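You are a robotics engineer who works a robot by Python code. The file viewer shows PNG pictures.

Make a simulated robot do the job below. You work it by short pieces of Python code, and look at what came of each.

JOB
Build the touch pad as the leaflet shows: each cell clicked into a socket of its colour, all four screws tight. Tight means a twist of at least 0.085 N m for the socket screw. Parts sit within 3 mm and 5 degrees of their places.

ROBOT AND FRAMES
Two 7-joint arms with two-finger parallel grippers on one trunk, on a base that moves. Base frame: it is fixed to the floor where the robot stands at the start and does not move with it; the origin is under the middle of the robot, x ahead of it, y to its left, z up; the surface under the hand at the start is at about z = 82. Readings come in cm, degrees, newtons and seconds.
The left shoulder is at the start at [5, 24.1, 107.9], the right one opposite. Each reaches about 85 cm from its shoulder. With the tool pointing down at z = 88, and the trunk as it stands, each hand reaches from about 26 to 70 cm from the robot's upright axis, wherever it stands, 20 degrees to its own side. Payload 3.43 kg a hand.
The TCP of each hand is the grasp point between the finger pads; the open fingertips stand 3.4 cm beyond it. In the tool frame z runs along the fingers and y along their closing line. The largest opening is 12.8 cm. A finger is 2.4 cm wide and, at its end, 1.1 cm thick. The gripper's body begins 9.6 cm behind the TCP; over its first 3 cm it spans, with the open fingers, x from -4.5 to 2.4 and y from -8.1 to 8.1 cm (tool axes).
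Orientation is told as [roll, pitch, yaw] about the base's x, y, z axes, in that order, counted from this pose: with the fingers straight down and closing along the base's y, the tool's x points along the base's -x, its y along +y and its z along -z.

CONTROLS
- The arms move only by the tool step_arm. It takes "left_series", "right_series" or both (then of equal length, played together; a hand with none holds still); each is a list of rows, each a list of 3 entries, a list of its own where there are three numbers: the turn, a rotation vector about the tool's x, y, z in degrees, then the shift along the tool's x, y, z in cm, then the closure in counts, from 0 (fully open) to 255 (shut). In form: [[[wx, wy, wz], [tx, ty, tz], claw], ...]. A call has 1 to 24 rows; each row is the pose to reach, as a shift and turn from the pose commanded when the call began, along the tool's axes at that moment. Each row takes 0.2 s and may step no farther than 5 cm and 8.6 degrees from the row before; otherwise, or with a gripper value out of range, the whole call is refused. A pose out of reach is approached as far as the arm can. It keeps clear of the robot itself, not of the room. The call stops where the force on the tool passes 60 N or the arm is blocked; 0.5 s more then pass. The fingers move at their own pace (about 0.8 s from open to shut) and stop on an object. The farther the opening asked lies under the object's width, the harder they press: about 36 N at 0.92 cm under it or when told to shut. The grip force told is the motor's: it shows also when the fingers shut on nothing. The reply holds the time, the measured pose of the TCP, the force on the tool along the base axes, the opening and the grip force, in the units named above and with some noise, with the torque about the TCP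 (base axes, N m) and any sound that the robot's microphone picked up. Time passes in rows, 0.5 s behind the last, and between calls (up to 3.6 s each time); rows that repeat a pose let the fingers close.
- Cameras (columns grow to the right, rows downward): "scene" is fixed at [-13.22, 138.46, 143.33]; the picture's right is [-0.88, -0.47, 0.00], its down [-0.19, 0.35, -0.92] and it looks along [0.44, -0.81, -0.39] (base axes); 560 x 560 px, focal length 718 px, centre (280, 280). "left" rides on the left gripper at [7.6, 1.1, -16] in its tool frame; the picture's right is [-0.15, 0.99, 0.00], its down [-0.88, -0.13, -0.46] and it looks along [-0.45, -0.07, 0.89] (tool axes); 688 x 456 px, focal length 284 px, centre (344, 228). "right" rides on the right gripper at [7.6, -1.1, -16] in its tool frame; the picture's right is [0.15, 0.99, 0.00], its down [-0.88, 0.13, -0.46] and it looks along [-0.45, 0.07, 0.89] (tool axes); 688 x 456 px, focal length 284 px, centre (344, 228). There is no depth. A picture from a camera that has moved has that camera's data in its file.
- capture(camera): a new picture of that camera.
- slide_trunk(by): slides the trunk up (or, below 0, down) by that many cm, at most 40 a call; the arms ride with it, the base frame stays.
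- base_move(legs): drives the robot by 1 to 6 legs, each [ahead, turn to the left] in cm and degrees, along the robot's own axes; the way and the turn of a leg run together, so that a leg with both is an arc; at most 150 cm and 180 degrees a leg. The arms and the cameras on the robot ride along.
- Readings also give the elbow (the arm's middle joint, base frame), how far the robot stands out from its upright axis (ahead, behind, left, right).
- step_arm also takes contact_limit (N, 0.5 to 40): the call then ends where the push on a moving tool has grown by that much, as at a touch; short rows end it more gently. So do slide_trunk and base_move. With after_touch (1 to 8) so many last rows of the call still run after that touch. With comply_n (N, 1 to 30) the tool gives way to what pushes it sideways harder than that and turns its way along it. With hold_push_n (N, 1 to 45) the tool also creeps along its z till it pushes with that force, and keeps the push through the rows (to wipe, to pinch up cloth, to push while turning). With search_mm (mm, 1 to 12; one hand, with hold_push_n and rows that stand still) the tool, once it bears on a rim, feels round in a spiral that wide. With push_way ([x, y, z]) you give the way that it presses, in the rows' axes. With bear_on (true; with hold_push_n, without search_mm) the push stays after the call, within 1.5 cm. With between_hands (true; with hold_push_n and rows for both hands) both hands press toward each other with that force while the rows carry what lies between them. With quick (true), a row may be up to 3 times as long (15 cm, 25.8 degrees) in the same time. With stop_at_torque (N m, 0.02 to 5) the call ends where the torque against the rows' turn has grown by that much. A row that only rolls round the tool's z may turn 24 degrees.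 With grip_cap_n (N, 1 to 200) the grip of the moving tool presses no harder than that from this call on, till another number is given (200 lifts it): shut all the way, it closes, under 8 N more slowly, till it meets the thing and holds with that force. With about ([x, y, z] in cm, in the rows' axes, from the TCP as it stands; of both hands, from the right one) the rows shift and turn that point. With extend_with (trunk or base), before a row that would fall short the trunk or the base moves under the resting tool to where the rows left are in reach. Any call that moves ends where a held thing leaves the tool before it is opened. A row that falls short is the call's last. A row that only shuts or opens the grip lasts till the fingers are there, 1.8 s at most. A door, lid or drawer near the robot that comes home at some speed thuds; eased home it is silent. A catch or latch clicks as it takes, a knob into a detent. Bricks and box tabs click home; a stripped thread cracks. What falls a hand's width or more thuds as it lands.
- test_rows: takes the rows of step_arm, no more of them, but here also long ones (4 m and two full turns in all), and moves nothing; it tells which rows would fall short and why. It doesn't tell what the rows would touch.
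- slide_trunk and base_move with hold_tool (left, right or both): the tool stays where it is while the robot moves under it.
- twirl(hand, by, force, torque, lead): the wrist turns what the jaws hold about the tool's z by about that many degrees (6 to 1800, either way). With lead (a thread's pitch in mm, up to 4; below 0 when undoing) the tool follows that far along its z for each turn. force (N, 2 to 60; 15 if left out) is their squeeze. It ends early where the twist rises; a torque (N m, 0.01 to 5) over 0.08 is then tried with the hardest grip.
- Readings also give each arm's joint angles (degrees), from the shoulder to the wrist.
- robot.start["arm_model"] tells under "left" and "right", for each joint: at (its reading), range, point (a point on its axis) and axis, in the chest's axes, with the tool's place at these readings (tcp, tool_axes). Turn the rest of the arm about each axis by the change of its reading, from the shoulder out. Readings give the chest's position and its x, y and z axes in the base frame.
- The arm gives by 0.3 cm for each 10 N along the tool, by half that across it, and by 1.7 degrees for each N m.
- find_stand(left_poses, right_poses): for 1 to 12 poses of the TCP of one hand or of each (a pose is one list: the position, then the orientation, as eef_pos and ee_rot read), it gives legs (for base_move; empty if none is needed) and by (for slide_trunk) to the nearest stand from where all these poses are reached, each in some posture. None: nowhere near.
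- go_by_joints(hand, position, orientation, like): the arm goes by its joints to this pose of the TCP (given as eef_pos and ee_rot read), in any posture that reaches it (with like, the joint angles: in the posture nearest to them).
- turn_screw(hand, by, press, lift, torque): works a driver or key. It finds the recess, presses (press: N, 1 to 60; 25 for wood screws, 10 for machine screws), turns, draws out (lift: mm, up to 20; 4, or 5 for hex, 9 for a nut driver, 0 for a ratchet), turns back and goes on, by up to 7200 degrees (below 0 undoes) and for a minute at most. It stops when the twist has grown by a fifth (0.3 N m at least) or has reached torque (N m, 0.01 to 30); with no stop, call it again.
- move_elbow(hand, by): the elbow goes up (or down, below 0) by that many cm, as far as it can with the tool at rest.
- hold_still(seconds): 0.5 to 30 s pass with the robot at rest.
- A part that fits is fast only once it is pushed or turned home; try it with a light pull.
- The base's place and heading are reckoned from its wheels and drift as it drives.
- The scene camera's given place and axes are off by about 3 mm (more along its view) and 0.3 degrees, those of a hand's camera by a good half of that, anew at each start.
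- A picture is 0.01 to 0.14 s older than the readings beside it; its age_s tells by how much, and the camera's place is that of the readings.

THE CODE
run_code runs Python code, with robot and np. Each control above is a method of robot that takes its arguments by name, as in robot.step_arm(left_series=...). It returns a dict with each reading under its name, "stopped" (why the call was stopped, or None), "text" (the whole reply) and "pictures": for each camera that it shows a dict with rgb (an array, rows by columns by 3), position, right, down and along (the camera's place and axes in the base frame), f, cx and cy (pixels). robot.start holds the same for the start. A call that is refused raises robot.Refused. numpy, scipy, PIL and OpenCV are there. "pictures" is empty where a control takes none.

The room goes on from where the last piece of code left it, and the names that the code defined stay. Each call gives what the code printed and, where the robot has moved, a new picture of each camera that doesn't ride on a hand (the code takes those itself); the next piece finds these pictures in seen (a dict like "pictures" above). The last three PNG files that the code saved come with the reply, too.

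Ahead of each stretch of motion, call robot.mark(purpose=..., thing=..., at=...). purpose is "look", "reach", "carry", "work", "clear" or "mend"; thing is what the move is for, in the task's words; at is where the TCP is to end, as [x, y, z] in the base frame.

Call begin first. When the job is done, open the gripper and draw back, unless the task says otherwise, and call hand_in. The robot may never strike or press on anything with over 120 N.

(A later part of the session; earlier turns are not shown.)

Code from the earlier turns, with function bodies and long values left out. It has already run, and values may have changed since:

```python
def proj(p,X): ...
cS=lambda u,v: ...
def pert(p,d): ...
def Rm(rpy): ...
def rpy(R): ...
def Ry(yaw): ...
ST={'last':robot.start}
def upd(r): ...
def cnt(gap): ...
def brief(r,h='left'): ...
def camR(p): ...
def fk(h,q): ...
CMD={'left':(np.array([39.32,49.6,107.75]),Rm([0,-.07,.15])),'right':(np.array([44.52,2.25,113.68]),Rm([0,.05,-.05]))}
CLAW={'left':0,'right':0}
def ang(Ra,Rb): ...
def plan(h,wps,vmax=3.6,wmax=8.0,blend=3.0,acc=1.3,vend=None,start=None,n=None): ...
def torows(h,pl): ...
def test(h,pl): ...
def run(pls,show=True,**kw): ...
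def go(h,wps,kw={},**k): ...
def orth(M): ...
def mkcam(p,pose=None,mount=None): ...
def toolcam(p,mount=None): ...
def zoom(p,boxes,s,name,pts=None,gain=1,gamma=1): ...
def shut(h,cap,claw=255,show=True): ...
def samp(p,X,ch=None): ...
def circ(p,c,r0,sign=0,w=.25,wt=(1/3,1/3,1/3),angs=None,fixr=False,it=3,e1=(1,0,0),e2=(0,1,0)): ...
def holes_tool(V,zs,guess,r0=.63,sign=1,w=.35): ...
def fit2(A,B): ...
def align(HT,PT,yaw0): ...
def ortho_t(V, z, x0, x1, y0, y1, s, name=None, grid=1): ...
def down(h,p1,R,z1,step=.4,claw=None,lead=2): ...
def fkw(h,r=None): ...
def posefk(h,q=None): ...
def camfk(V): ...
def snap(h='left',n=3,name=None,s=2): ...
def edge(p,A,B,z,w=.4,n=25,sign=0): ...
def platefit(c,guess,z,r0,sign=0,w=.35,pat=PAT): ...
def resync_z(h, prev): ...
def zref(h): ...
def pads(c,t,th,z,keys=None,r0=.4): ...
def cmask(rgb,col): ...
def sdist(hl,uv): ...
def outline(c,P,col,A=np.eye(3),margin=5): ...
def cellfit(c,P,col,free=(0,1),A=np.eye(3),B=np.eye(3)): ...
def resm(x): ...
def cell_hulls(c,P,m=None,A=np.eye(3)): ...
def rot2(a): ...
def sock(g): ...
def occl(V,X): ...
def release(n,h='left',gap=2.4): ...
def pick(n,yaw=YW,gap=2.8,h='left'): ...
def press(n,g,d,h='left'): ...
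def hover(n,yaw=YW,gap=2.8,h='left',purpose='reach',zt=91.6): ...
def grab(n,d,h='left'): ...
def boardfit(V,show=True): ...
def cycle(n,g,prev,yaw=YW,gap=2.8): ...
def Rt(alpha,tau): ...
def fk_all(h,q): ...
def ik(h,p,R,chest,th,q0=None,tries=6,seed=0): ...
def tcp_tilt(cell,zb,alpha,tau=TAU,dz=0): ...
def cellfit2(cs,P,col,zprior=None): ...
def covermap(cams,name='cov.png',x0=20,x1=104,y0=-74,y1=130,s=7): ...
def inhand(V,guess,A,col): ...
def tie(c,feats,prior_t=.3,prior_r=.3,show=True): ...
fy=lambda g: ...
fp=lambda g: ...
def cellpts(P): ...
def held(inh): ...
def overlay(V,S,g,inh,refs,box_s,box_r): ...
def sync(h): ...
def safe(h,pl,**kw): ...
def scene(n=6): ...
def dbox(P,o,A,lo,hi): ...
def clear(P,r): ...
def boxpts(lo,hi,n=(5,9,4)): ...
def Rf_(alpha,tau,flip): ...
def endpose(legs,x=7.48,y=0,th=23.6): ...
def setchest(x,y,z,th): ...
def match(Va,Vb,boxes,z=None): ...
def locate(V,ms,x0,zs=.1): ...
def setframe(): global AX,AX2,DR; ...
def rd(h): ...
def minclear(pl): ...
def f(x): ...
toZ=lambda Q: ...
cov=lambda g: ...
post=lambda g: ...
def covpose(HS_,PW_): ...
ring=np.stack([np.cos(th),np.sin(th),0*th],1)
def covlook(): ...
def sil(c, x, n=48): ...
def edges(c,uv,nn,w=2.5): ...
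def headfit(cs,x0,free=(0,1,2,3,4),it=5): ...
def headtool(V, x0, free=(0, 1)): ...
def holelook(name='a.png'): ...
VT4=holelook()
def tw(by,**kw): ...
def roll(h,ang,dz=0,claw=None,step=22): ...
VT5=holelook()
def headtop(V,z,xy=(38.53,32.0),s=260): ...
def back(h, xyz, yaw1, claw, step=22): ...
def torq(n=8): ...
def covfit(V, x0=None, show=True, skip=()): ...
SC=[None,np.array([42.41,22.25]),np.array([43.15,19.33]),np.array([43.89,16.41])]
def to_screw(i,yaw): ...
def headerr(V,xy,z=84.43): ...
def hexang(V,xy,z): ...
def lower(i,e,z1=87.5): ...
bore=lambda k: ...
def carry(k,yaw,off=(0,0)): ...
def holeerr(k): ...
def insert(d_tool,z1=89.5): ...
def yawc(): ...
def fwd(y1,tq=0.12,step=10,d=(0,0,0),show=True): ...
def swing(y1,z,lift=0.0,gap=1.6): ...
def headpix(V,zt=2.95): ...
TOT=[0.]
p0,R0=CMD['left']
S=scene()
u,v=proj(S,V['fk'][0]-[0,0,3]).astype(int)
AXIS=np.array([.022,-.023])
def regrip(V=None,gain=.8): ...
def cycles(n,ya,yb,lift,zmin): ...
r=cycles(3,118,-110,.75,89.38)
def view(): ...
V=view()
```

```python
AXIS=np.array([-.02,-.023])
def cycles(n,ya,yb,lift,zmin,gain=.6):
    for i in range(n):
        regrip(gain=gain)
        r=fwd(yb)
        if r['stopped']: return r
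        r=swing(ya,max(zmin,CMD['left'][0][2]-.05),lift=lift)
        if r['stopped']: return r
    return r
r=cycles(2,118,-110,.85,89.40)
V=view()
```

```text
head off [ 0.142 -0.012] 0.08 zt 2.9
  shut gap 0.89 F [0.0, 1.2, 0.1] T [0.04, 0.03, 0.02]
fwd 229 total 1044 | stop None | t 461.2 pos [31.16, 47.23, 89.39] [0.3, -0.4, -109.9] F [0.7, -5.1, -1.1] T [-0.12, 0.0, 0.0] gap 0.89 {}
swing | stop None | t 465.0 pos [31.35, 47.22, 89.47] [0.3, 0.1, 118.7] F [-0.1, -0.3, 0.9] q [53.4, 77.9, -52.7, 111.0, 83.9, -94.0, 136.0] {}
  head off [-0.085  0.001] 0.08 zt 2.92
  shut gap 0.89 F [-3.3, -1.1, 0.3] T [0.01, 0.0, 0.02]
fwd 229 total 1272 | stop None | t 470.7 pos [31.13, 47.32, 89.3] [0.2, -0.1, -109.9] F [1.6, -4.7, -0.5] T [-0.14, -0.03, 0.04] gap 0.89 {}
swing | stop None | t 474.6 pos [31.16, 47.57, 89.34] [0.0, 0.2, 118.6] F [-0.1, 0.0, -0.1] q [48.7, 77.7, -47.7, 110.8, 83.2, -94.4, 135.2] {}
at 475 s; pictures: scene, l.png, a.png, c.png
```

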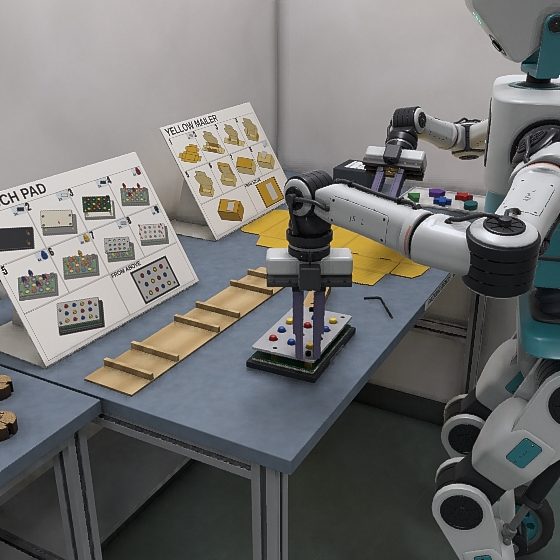

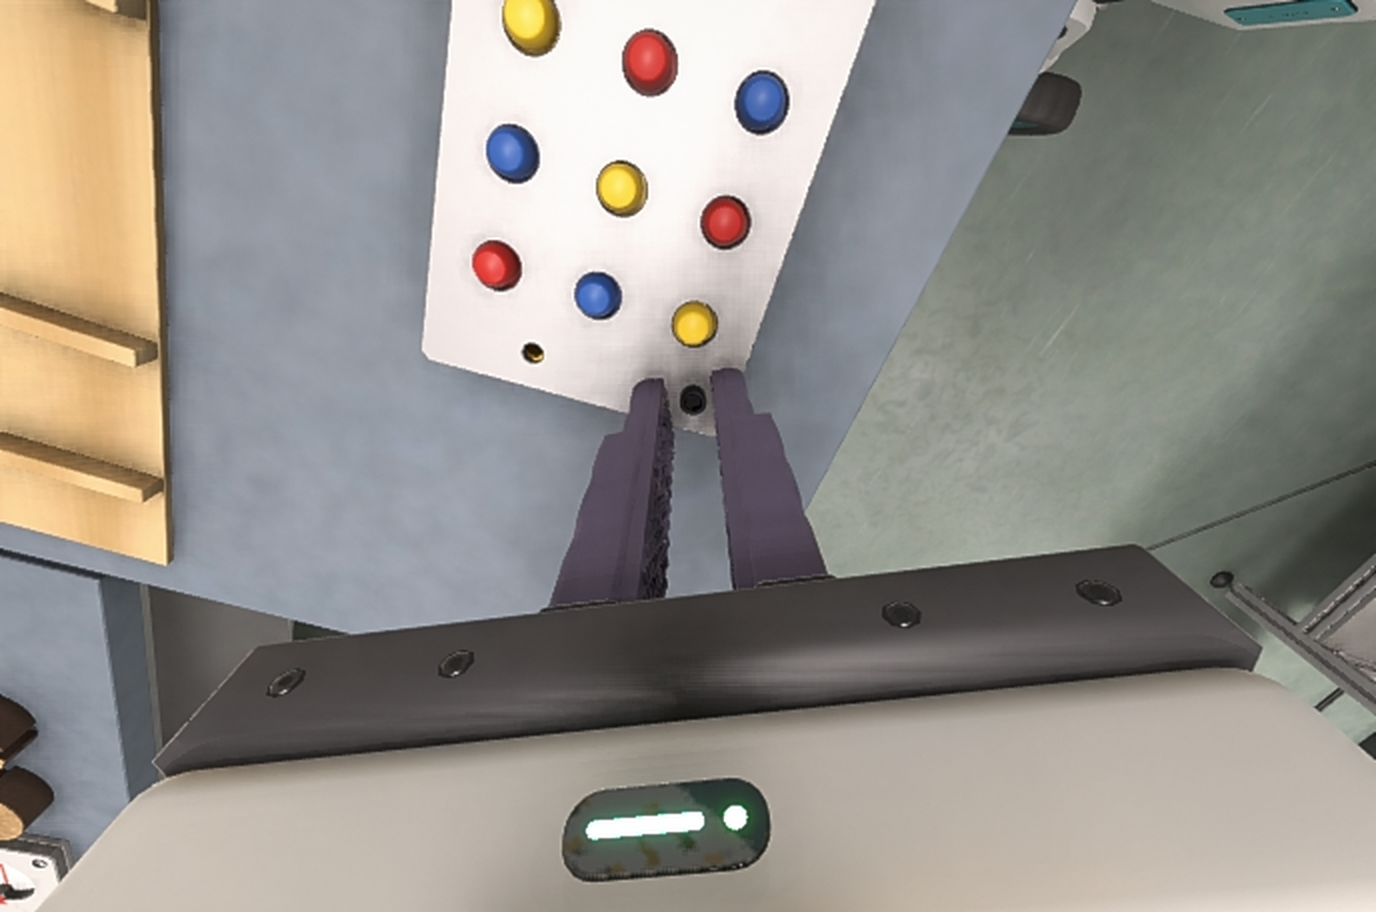

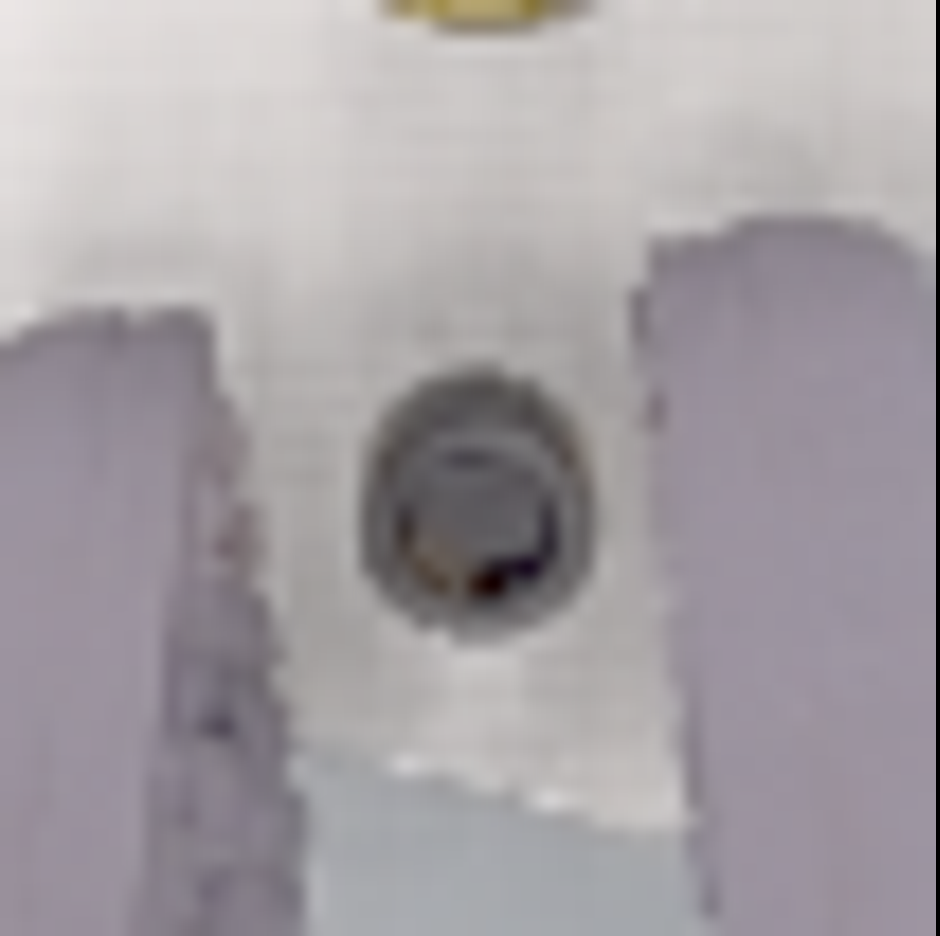

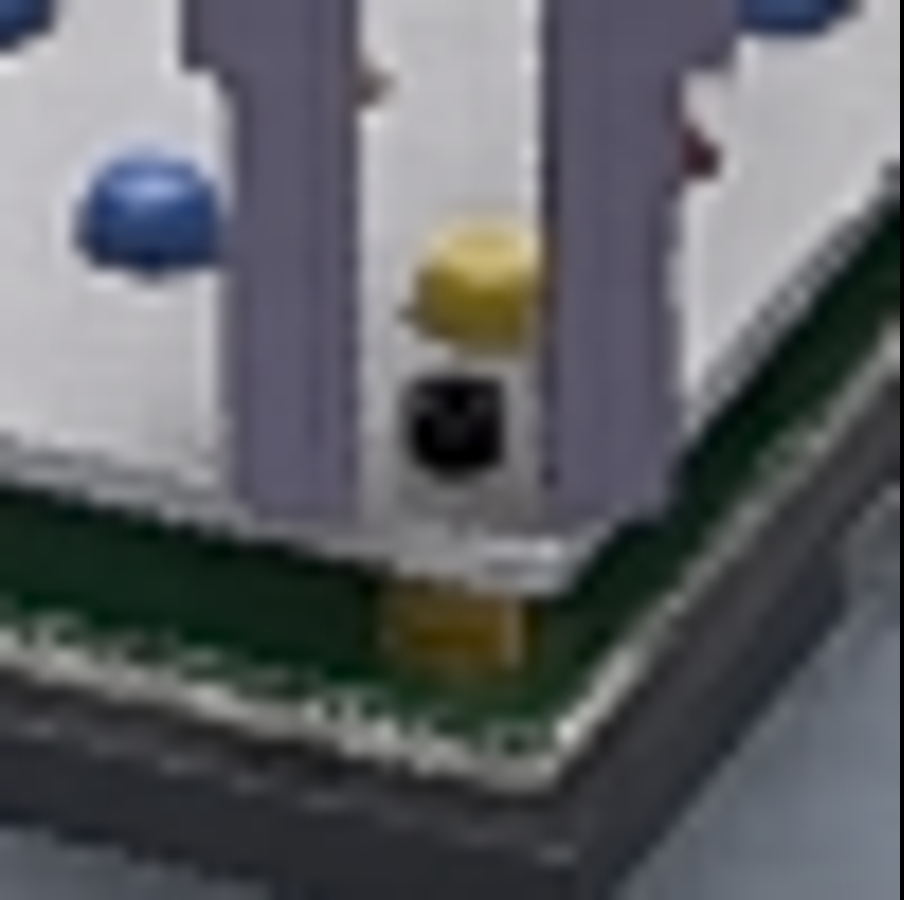

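```python
def regrip(V=None,gain=.7,dz=0):
    V=V or snap('left',n=2); zt=ST['last']['left_eef_pos'][2]-max(86.45,86.75-TOT[0]/360*.08)
    e,res=headpix(V,zt); e=e-AXIS; p0,R0=CMD['left']; pl=[]
    print('  head off',e,round(res,2),'zt',round(zt,2))
    assert np.abs(e).max()<.36 and res<.3
    p1=p0
    if np.hypot(*e)>.06 or dz:
        p1=p0+gain*R0@np.array([e[0],e[1],0])+np.array([0,0,dz]); pl.append((p1,R0,CLAW['left']))
    pl.append((p1,R0,255))
    r=run({'left':pl},grip_cap_n=200,show=False); print('  shut gap',r['left_finger_gap'],'pos',r['left_eef_pos'],'F',r['left_force'],'T',r['left_ft_torque']); return r
regrip(dz=.05); r=fwd(-110)
if not r['stopped']:
    swing(118,CMD['left'][0][2],lift=.85)
V=view()
```

```text
head off [0.228 0.093] 0.08 zt 2.87
  shut gap 0.89 pos [31.28, 47.34, 89.5] F [-0.1, -0.4, 0.0] T [0.02, 0.0, -0.01]
fwd 216 total 1488 | stop stopped in row 23 (left hand): the torque grew by the amount asked; the commanded pose is now the measured one | t 481.1 pos [31.18, 47.18, 89.36] [0.1, -0.1, -97.4] F [-0.5, 0.1, -0.2] T [0.05, 0.07, -0.01] gap 0.88 {}
at 481 s; pictures: scene, l.png, a.png, c.png
```

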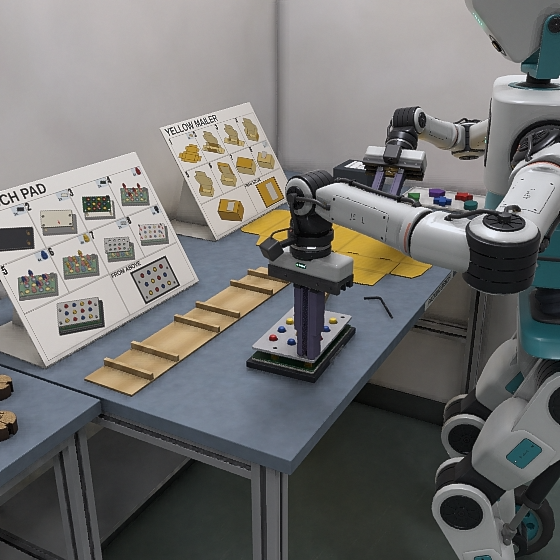

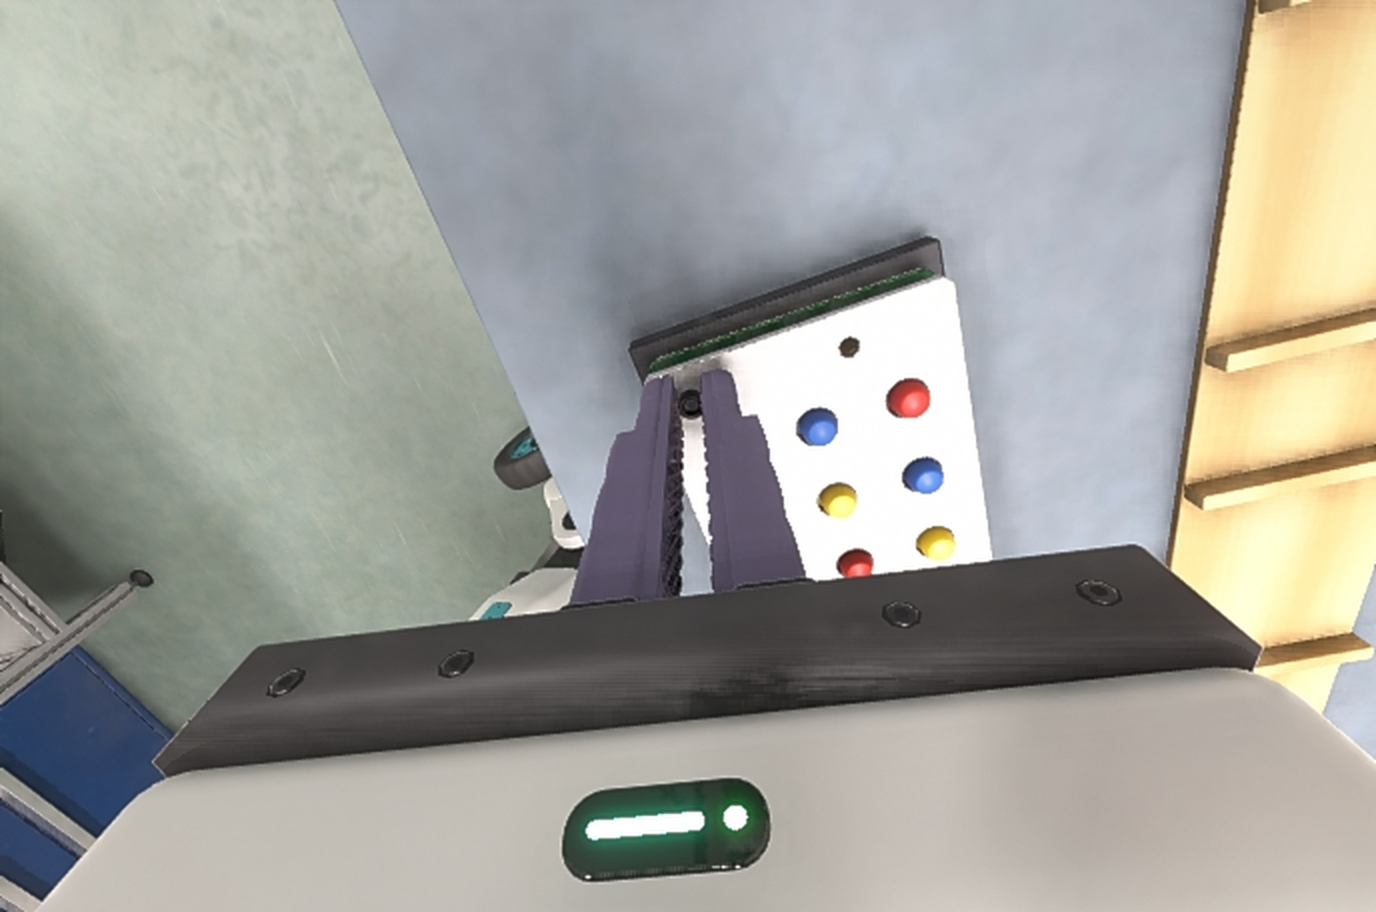

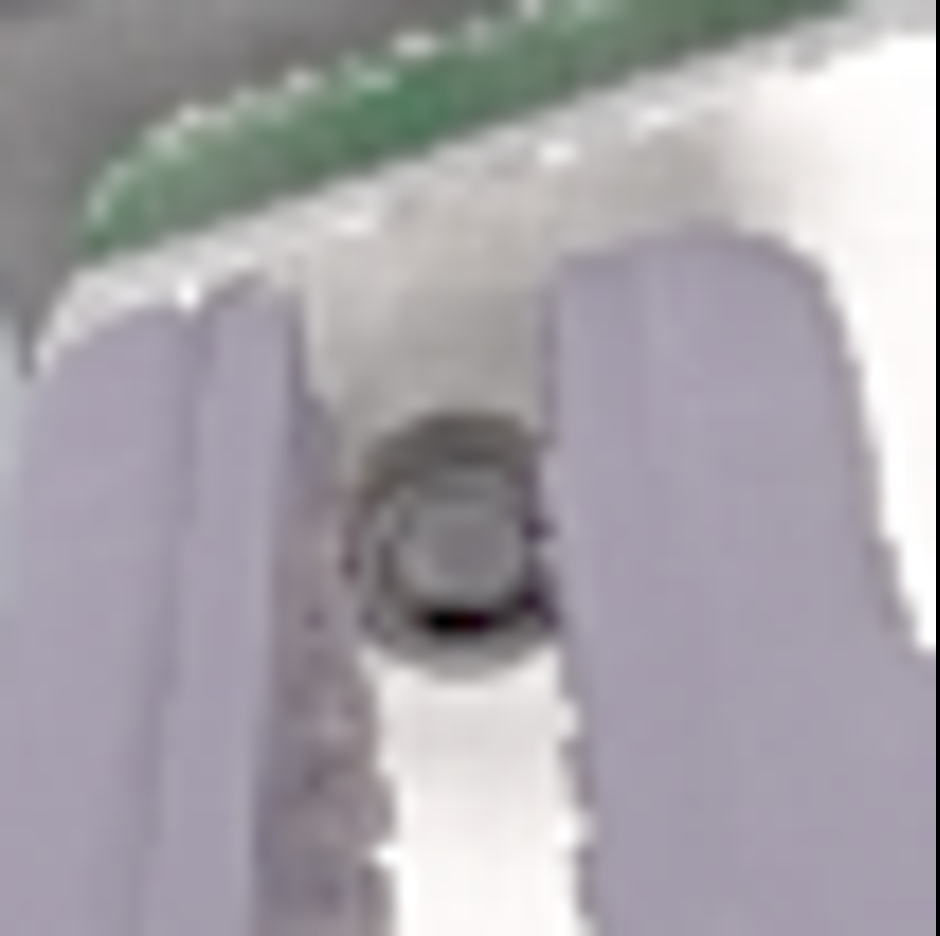

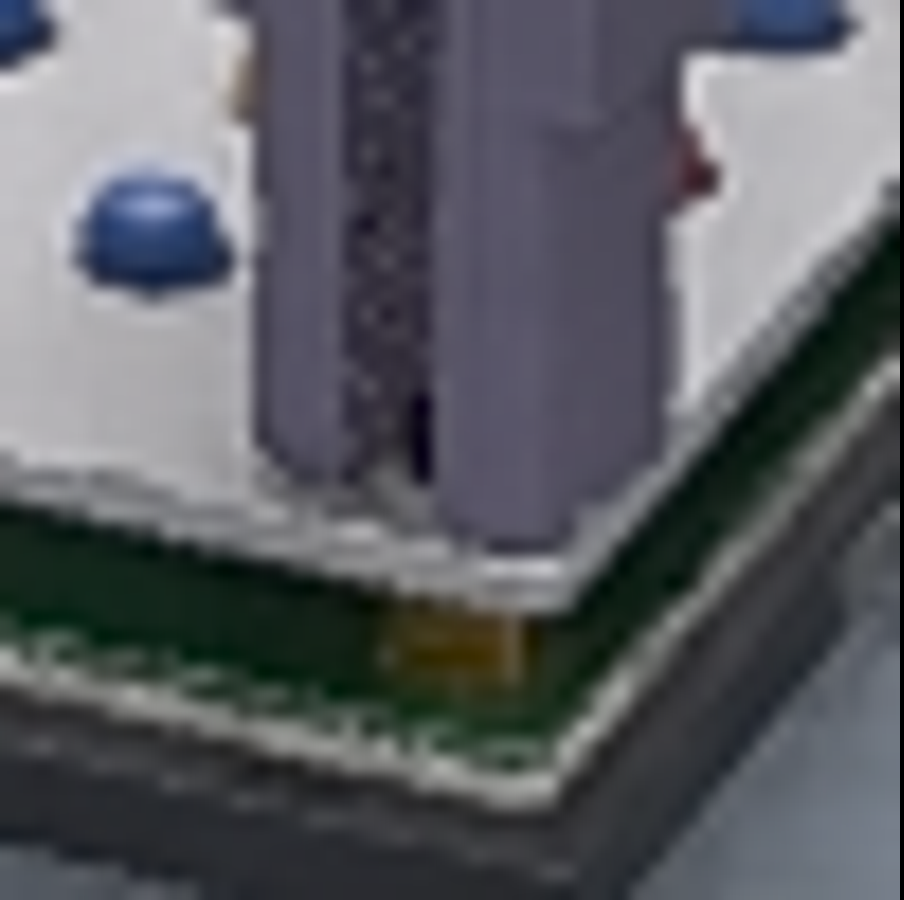

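```python
r=fwd(yawc()-33,tq=.13,step=3)
V=view()
```

```text
fwd 2 total 1490 | stop stopped in row 3 (left hand): the torque grew by the amount asked; the commanded pose is now the measured one | t 482.0 pos [31.18, 47.19, 89.36] [0.1, 0.0, -99.7] F [0.0, 0.6, 0.0] T [-0.01, -0.05, -0.02] gap 0.88 {}
at 482 s; pictures: scene, l.png, a.png, c.png
```

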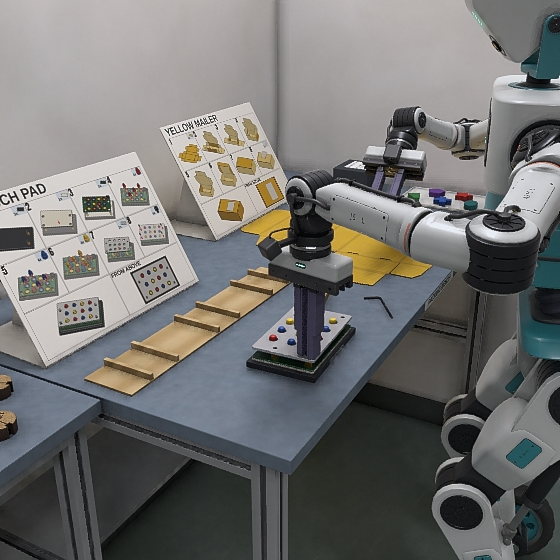

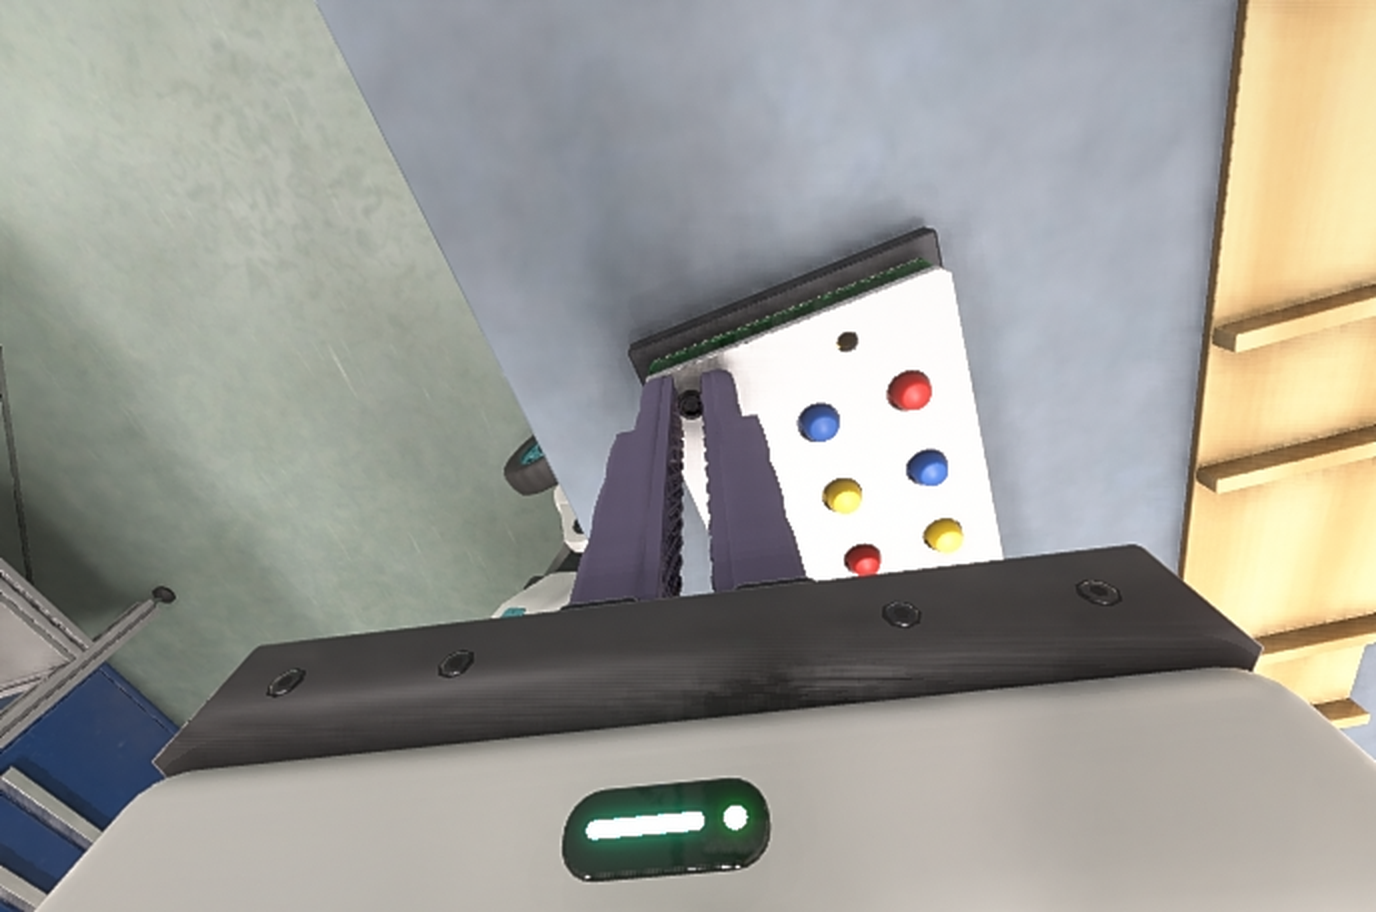

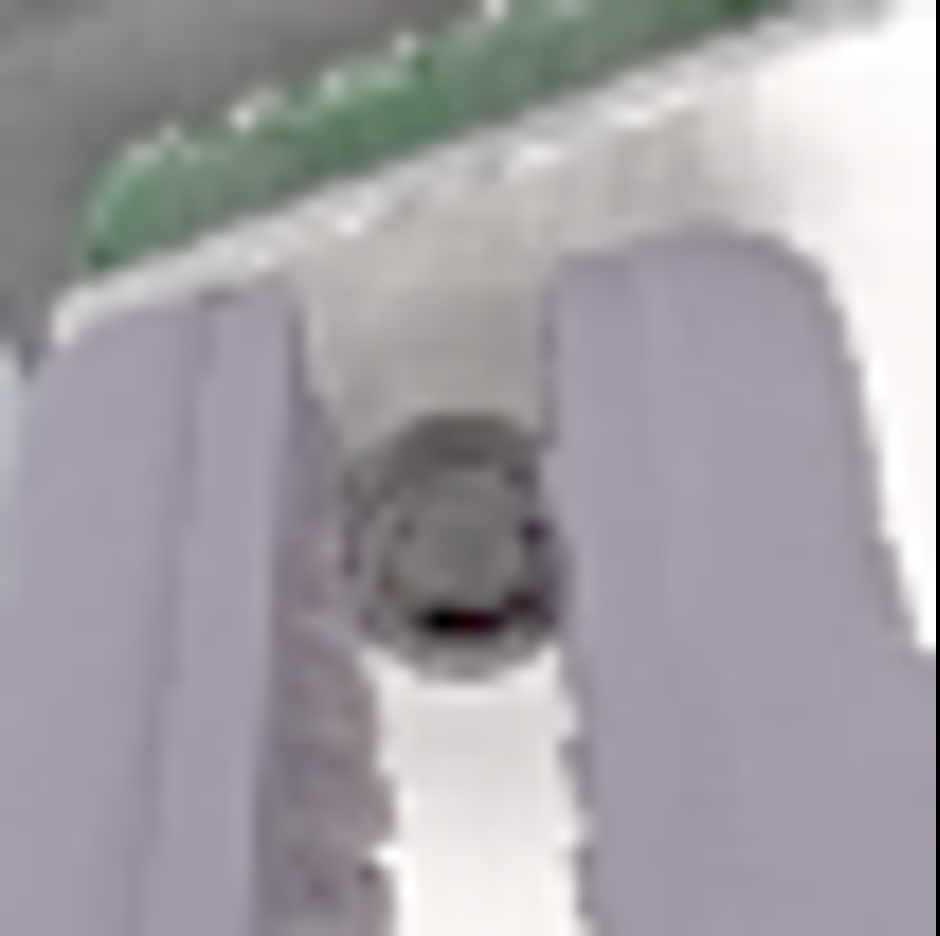

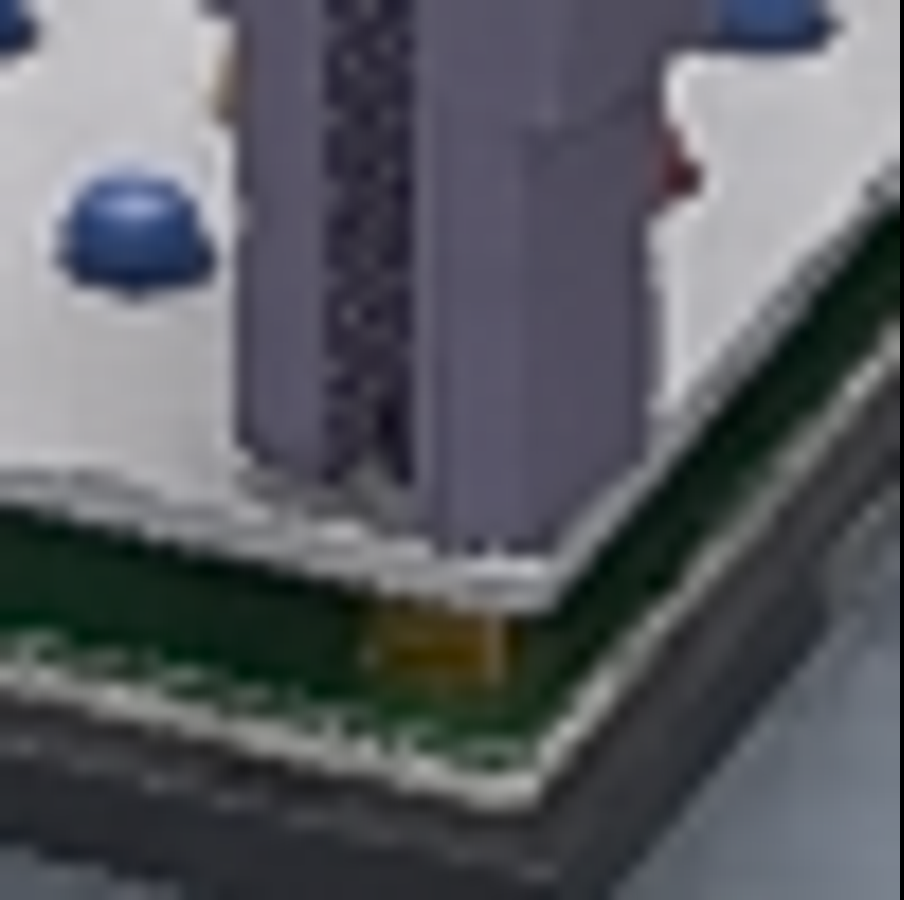

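```python
r=fwd(yawc()-12,tq=.19,step=3)
```

```text
fwd 11 total 1502 | stop None | t 483.8 pos [31.16, 47.17, 89.36] [-0.1, 0.0, -111.1] F [0.1, -0.8, 0.1] T [-0.02, -0.03, 0.12] gap 0.89 {}
at 484 s; pictures: scene
```

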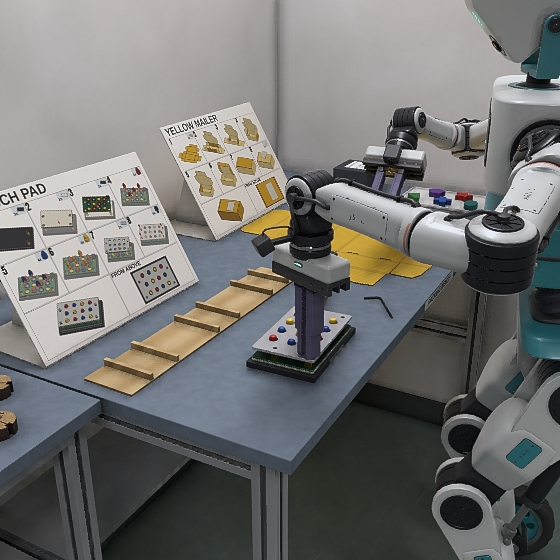

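```python
DONE=[0,3]
SC[2]=np.array([43.11,19.26])-[.15,.1]
r=to_screw(2,-50)
V=snap('left',name='l.png'); x,e=headerr(V,SC[2]+[.15,.1])
zoom(V,[(315,170,380,235)],14,'a.png',gamma=.5)
S=scene(); zoom(S,[(240,265,375,390)],9,'c.png',gamma=.7)
```

```text
16
stop: None | t 488.2 | pos [42.97, 19.5, 88.75] rot [-0.2, 0.0, -49.6] F [0.2, -1.1, 0.1] T [0.02, 0.01, -0.01] gap 2.0 grip 0.0 q [73.7, 30.1, -74.9, 102.4, 77.7, -99.4, 6.6]
    left joints allow a turn about the tool's z of : [180.0, -170.0]
    stops so far : 1
   meas-cmd [ 0.338 -0.024  0.05 ] [-0.128  0.153 -0.079]
head [43.205 19.337 84.43 ] 0.1 tool [0.122 0.067 4.044] fk [43.24  19.206 88.475]
at 488 s; pictures: scene, l.png, a.png, c.png
```

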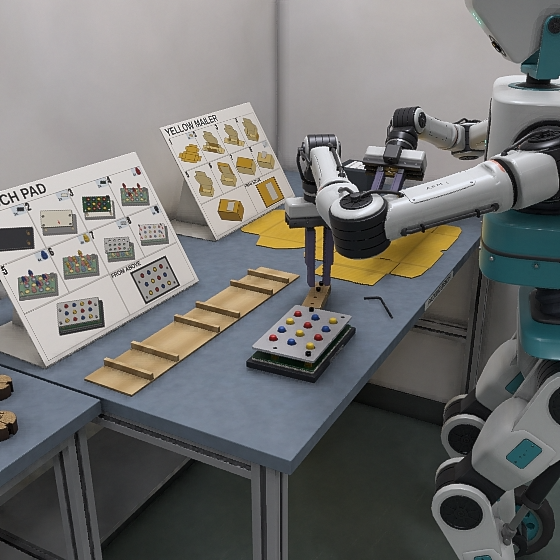

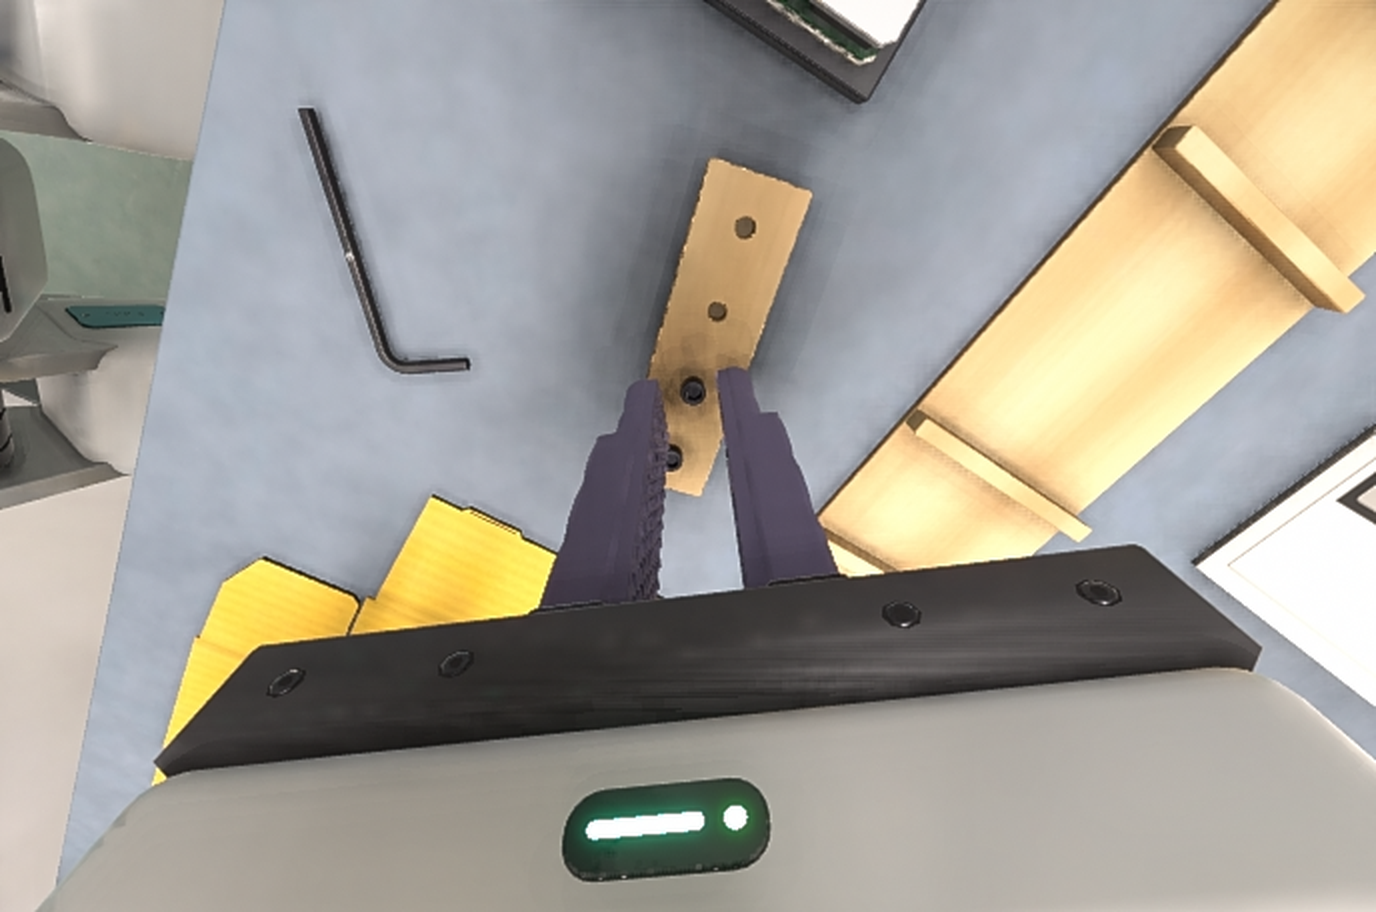

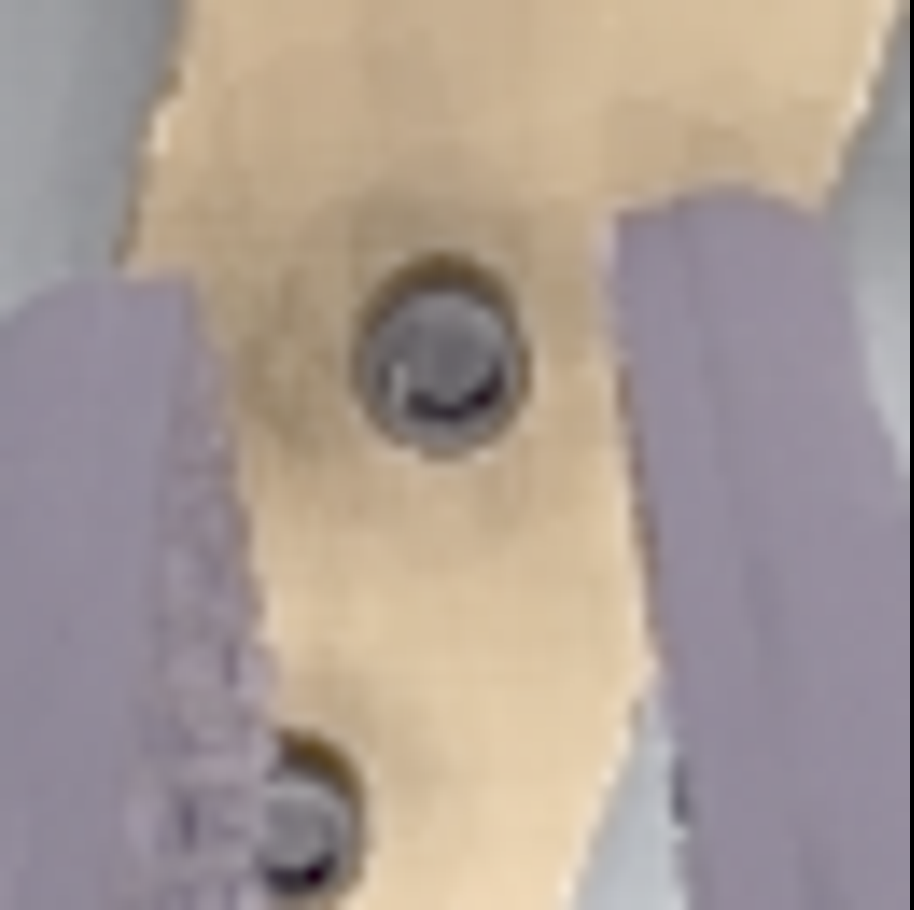

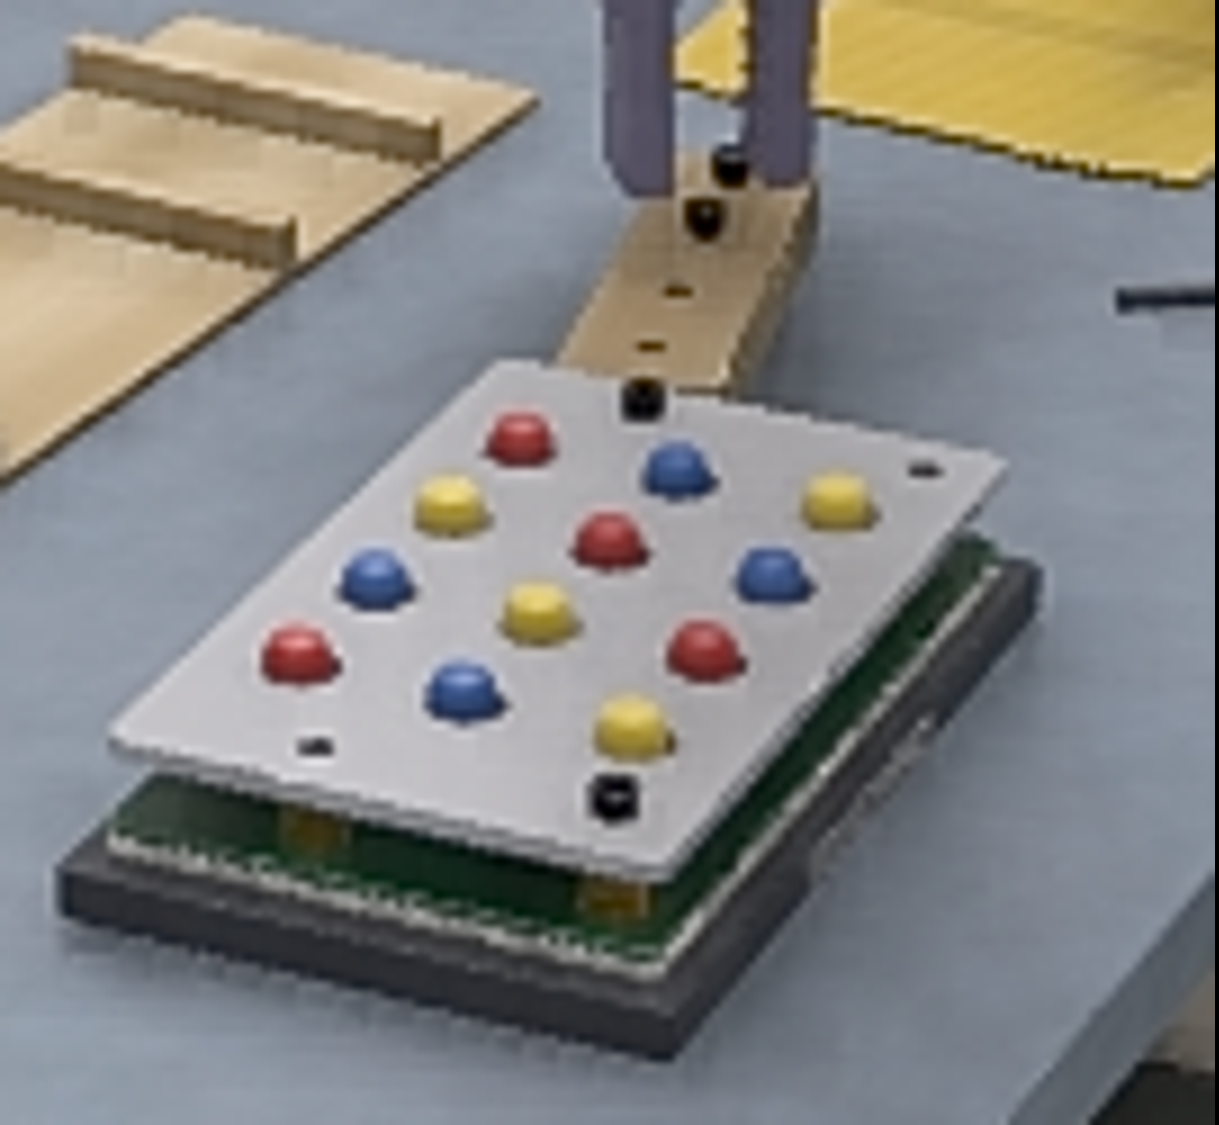

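```python
SC[2]=np.array([43.2,19.33])
def grab(i,e):
    V,x,_=lower(i,e)
    zt=ST['last']['left_eef_pos'][2]-84.55
    e2,res=headpix(V,zt); e2=e2-np.array([.02,-.023]); print('off',e2,res,zt)
    p0,R0=CMD['left']; pl=[]; p1=p0
    assert np.abs(e2).max()<.3
    if np.hypot(*e2)>.07:
        p1=p0+.8*R0@np.array([e2[0],e2[1],0]); pl.append((p1,R0,CLAW['left']))
    pl.append((p1,R0,255))
    r=run({'left':pl},grip_cap_n=25); assert .7<r['left_finger_gap']<1.05
grab(2,(.04,.08))
T=bore(2)-[.15,.0]
print(test('left',[(np.array([T[0],T[1],92]),Ry(0),255)]+[(np.array([T[0],T[1],89.6]),Ry(y),255) for y in np.r_[np.linspace(36,115,5),np.linspace(100,-150,16)]]))
```

```text
stop: None | t 489.6 | pos [42.87, 19.79, 87.62] rot [-0.2, 0.0, -49.6] F [0.4, 0.7, 0.1] T [0.01, -0.02, -0.03] gap 1.68 grip 0.1 q [72.6, 30.5, -75.5, 102.4, 76.6, -98.3, 6.2]
    left joints allow a turn about the tool's z of : [180.0, -170.0]
    stops so far : 1
   meas-cmd [0.205 0.185 0.12 ] [-0.128  0.153 -0.079]
head [43.221 19.349 84.43 ] 0.14 tool [-0.051  0.026  2.948] fk [43.174 19.377 87.378]
off [-0.121  0.044] 0.1654689366968412 3.0700000000000074
stop: None | t 490.8 | pos [42.93, 19.61, 87.57] rot [-0.2, 0.0, -49.7] F [0.5, -0.5, -1.5] T [-0.04, 0.04, -0.05] gap 0.85 grip 25.3 q [72.6, 30.3, -75.5, 102.3, 76.5, -98.3, 6.3]
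    left joints allow a turn about the tool's z of : [180.0, -170.0]
    stops so far : 1
   meas-cmd [0.175 0.056 0.07 ] [-0.128  0.153 -0.179]
every row is in reach
at 491 s; pictures: scene, a.png
```

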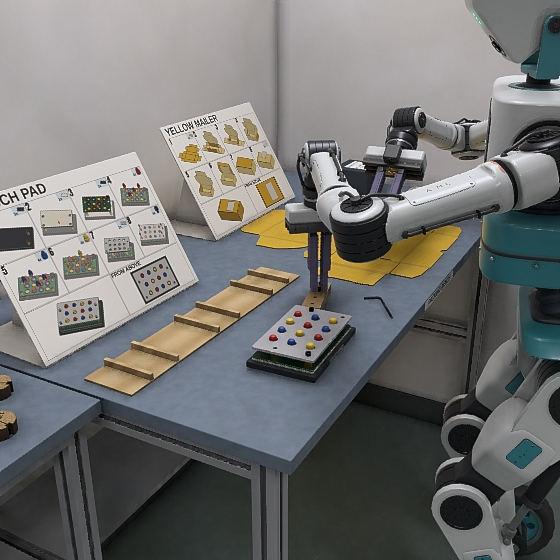

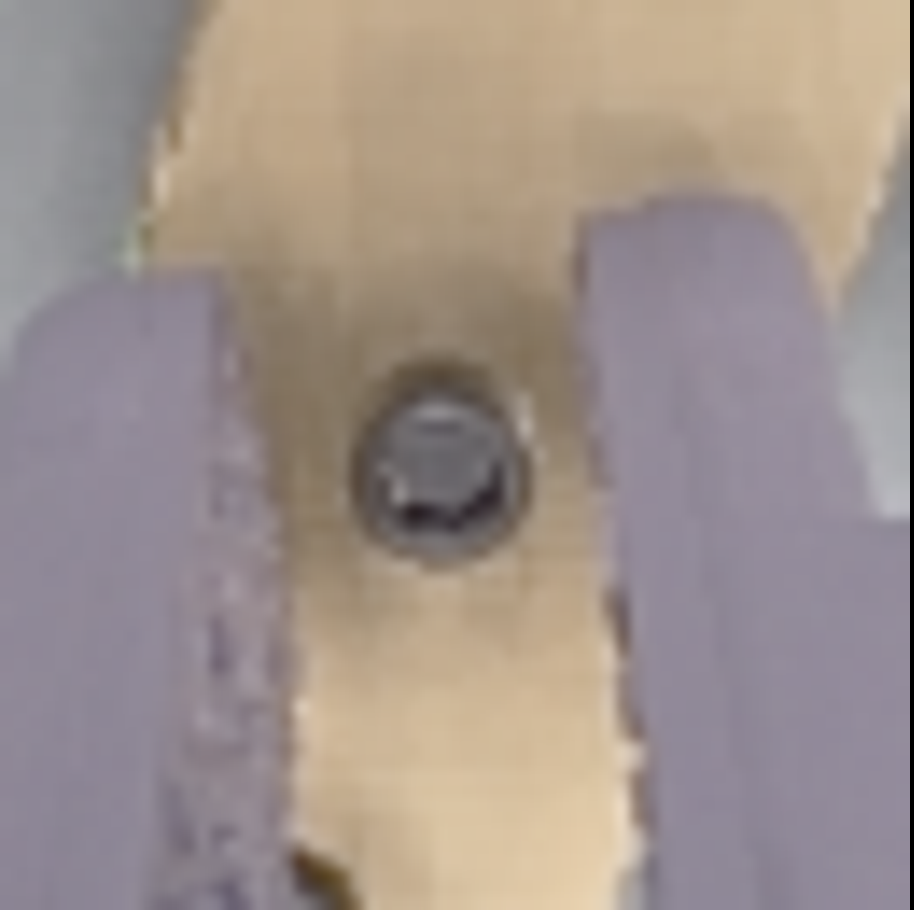

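```python
r=carry(2,38,off=(-.12,0))
def holeerr2(k):
    V=snap('left',name='l.png'); t,R=V['fk']; print('fk',t,rpy(R),'cmd',CMD['left'][0])
    zc=ST['last']['left_eef_pos'][2]-85.93
    c=toolcam(V); Fm=np.diag([1.,-1,-1]); q=dict(c)
    for kk in('position','right','down','along'): q[kk]=Fm@c[kk]
    o=circ(q,(0,0,-zc),.37,sign=1,w=.25,angs=np.arange(-95,96,8),fixr=True)
    o=circ(q,o[0],.37,sign=1,w=.13,angs=np.arange(-95,96,8),fixr=True)
    hole=np.array([o[0][0],-o[0][1]])
    s=circ(q,(0.03,0.03,-3.0),.47,sign=1,w=.2,angs=np.arange(140,221,5),fixr=True); scr=np.array([s[0][0],-.04])
    print('hole',hole,round(o[2],3),'screw',scr,s[0],'zc',zc)
    pts=list(proj(q,o[0]+.37*ring))+list(proj(q,s[0]+.47*ring))
    zoom(V,[(320,168,372,220)],18,'a.png',gamma=.45,pts=np.array(pts))
    d=hole-scr+(R.T@np.array([.05,-.02,0]))[:2]*.6; print('shift',d); return V,d
V,d=holeerr2(2)
```

```text
21
stop: None | t 495.4 | pos [32.3, 31.89, 91.13] rot [-0.3, 0.0, 38.2] F [-0.4, -0.1, -0.4] T [-0.01, -0.01, 0.01] gap 0.84 grip 24.8 q [70.9, 62.3, -69.1, 125.7, 85.1, -97.9, 86.5]
    left joints allow a turn about the tool's z of : [260.0, -80.0]
    stops so far : 1
   meas-cmd [ 0.332 -0.07  -0.07 ] [-0.237 -0.184 -0.279]
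fk [32.622 31.721 90.819] [-0.302 -0.004 37.796] cmd [32.4   31.685 91.2  ]
hole [ 0.069 -0.036] 0.095 screw [ 0.052 -0.04 ] [ 0.052  0.016 -3.   ] zc 5.199999999999989
shift [ 0.001 -0.024]
at 495 s; pictures: scene, l.png, a.png
```

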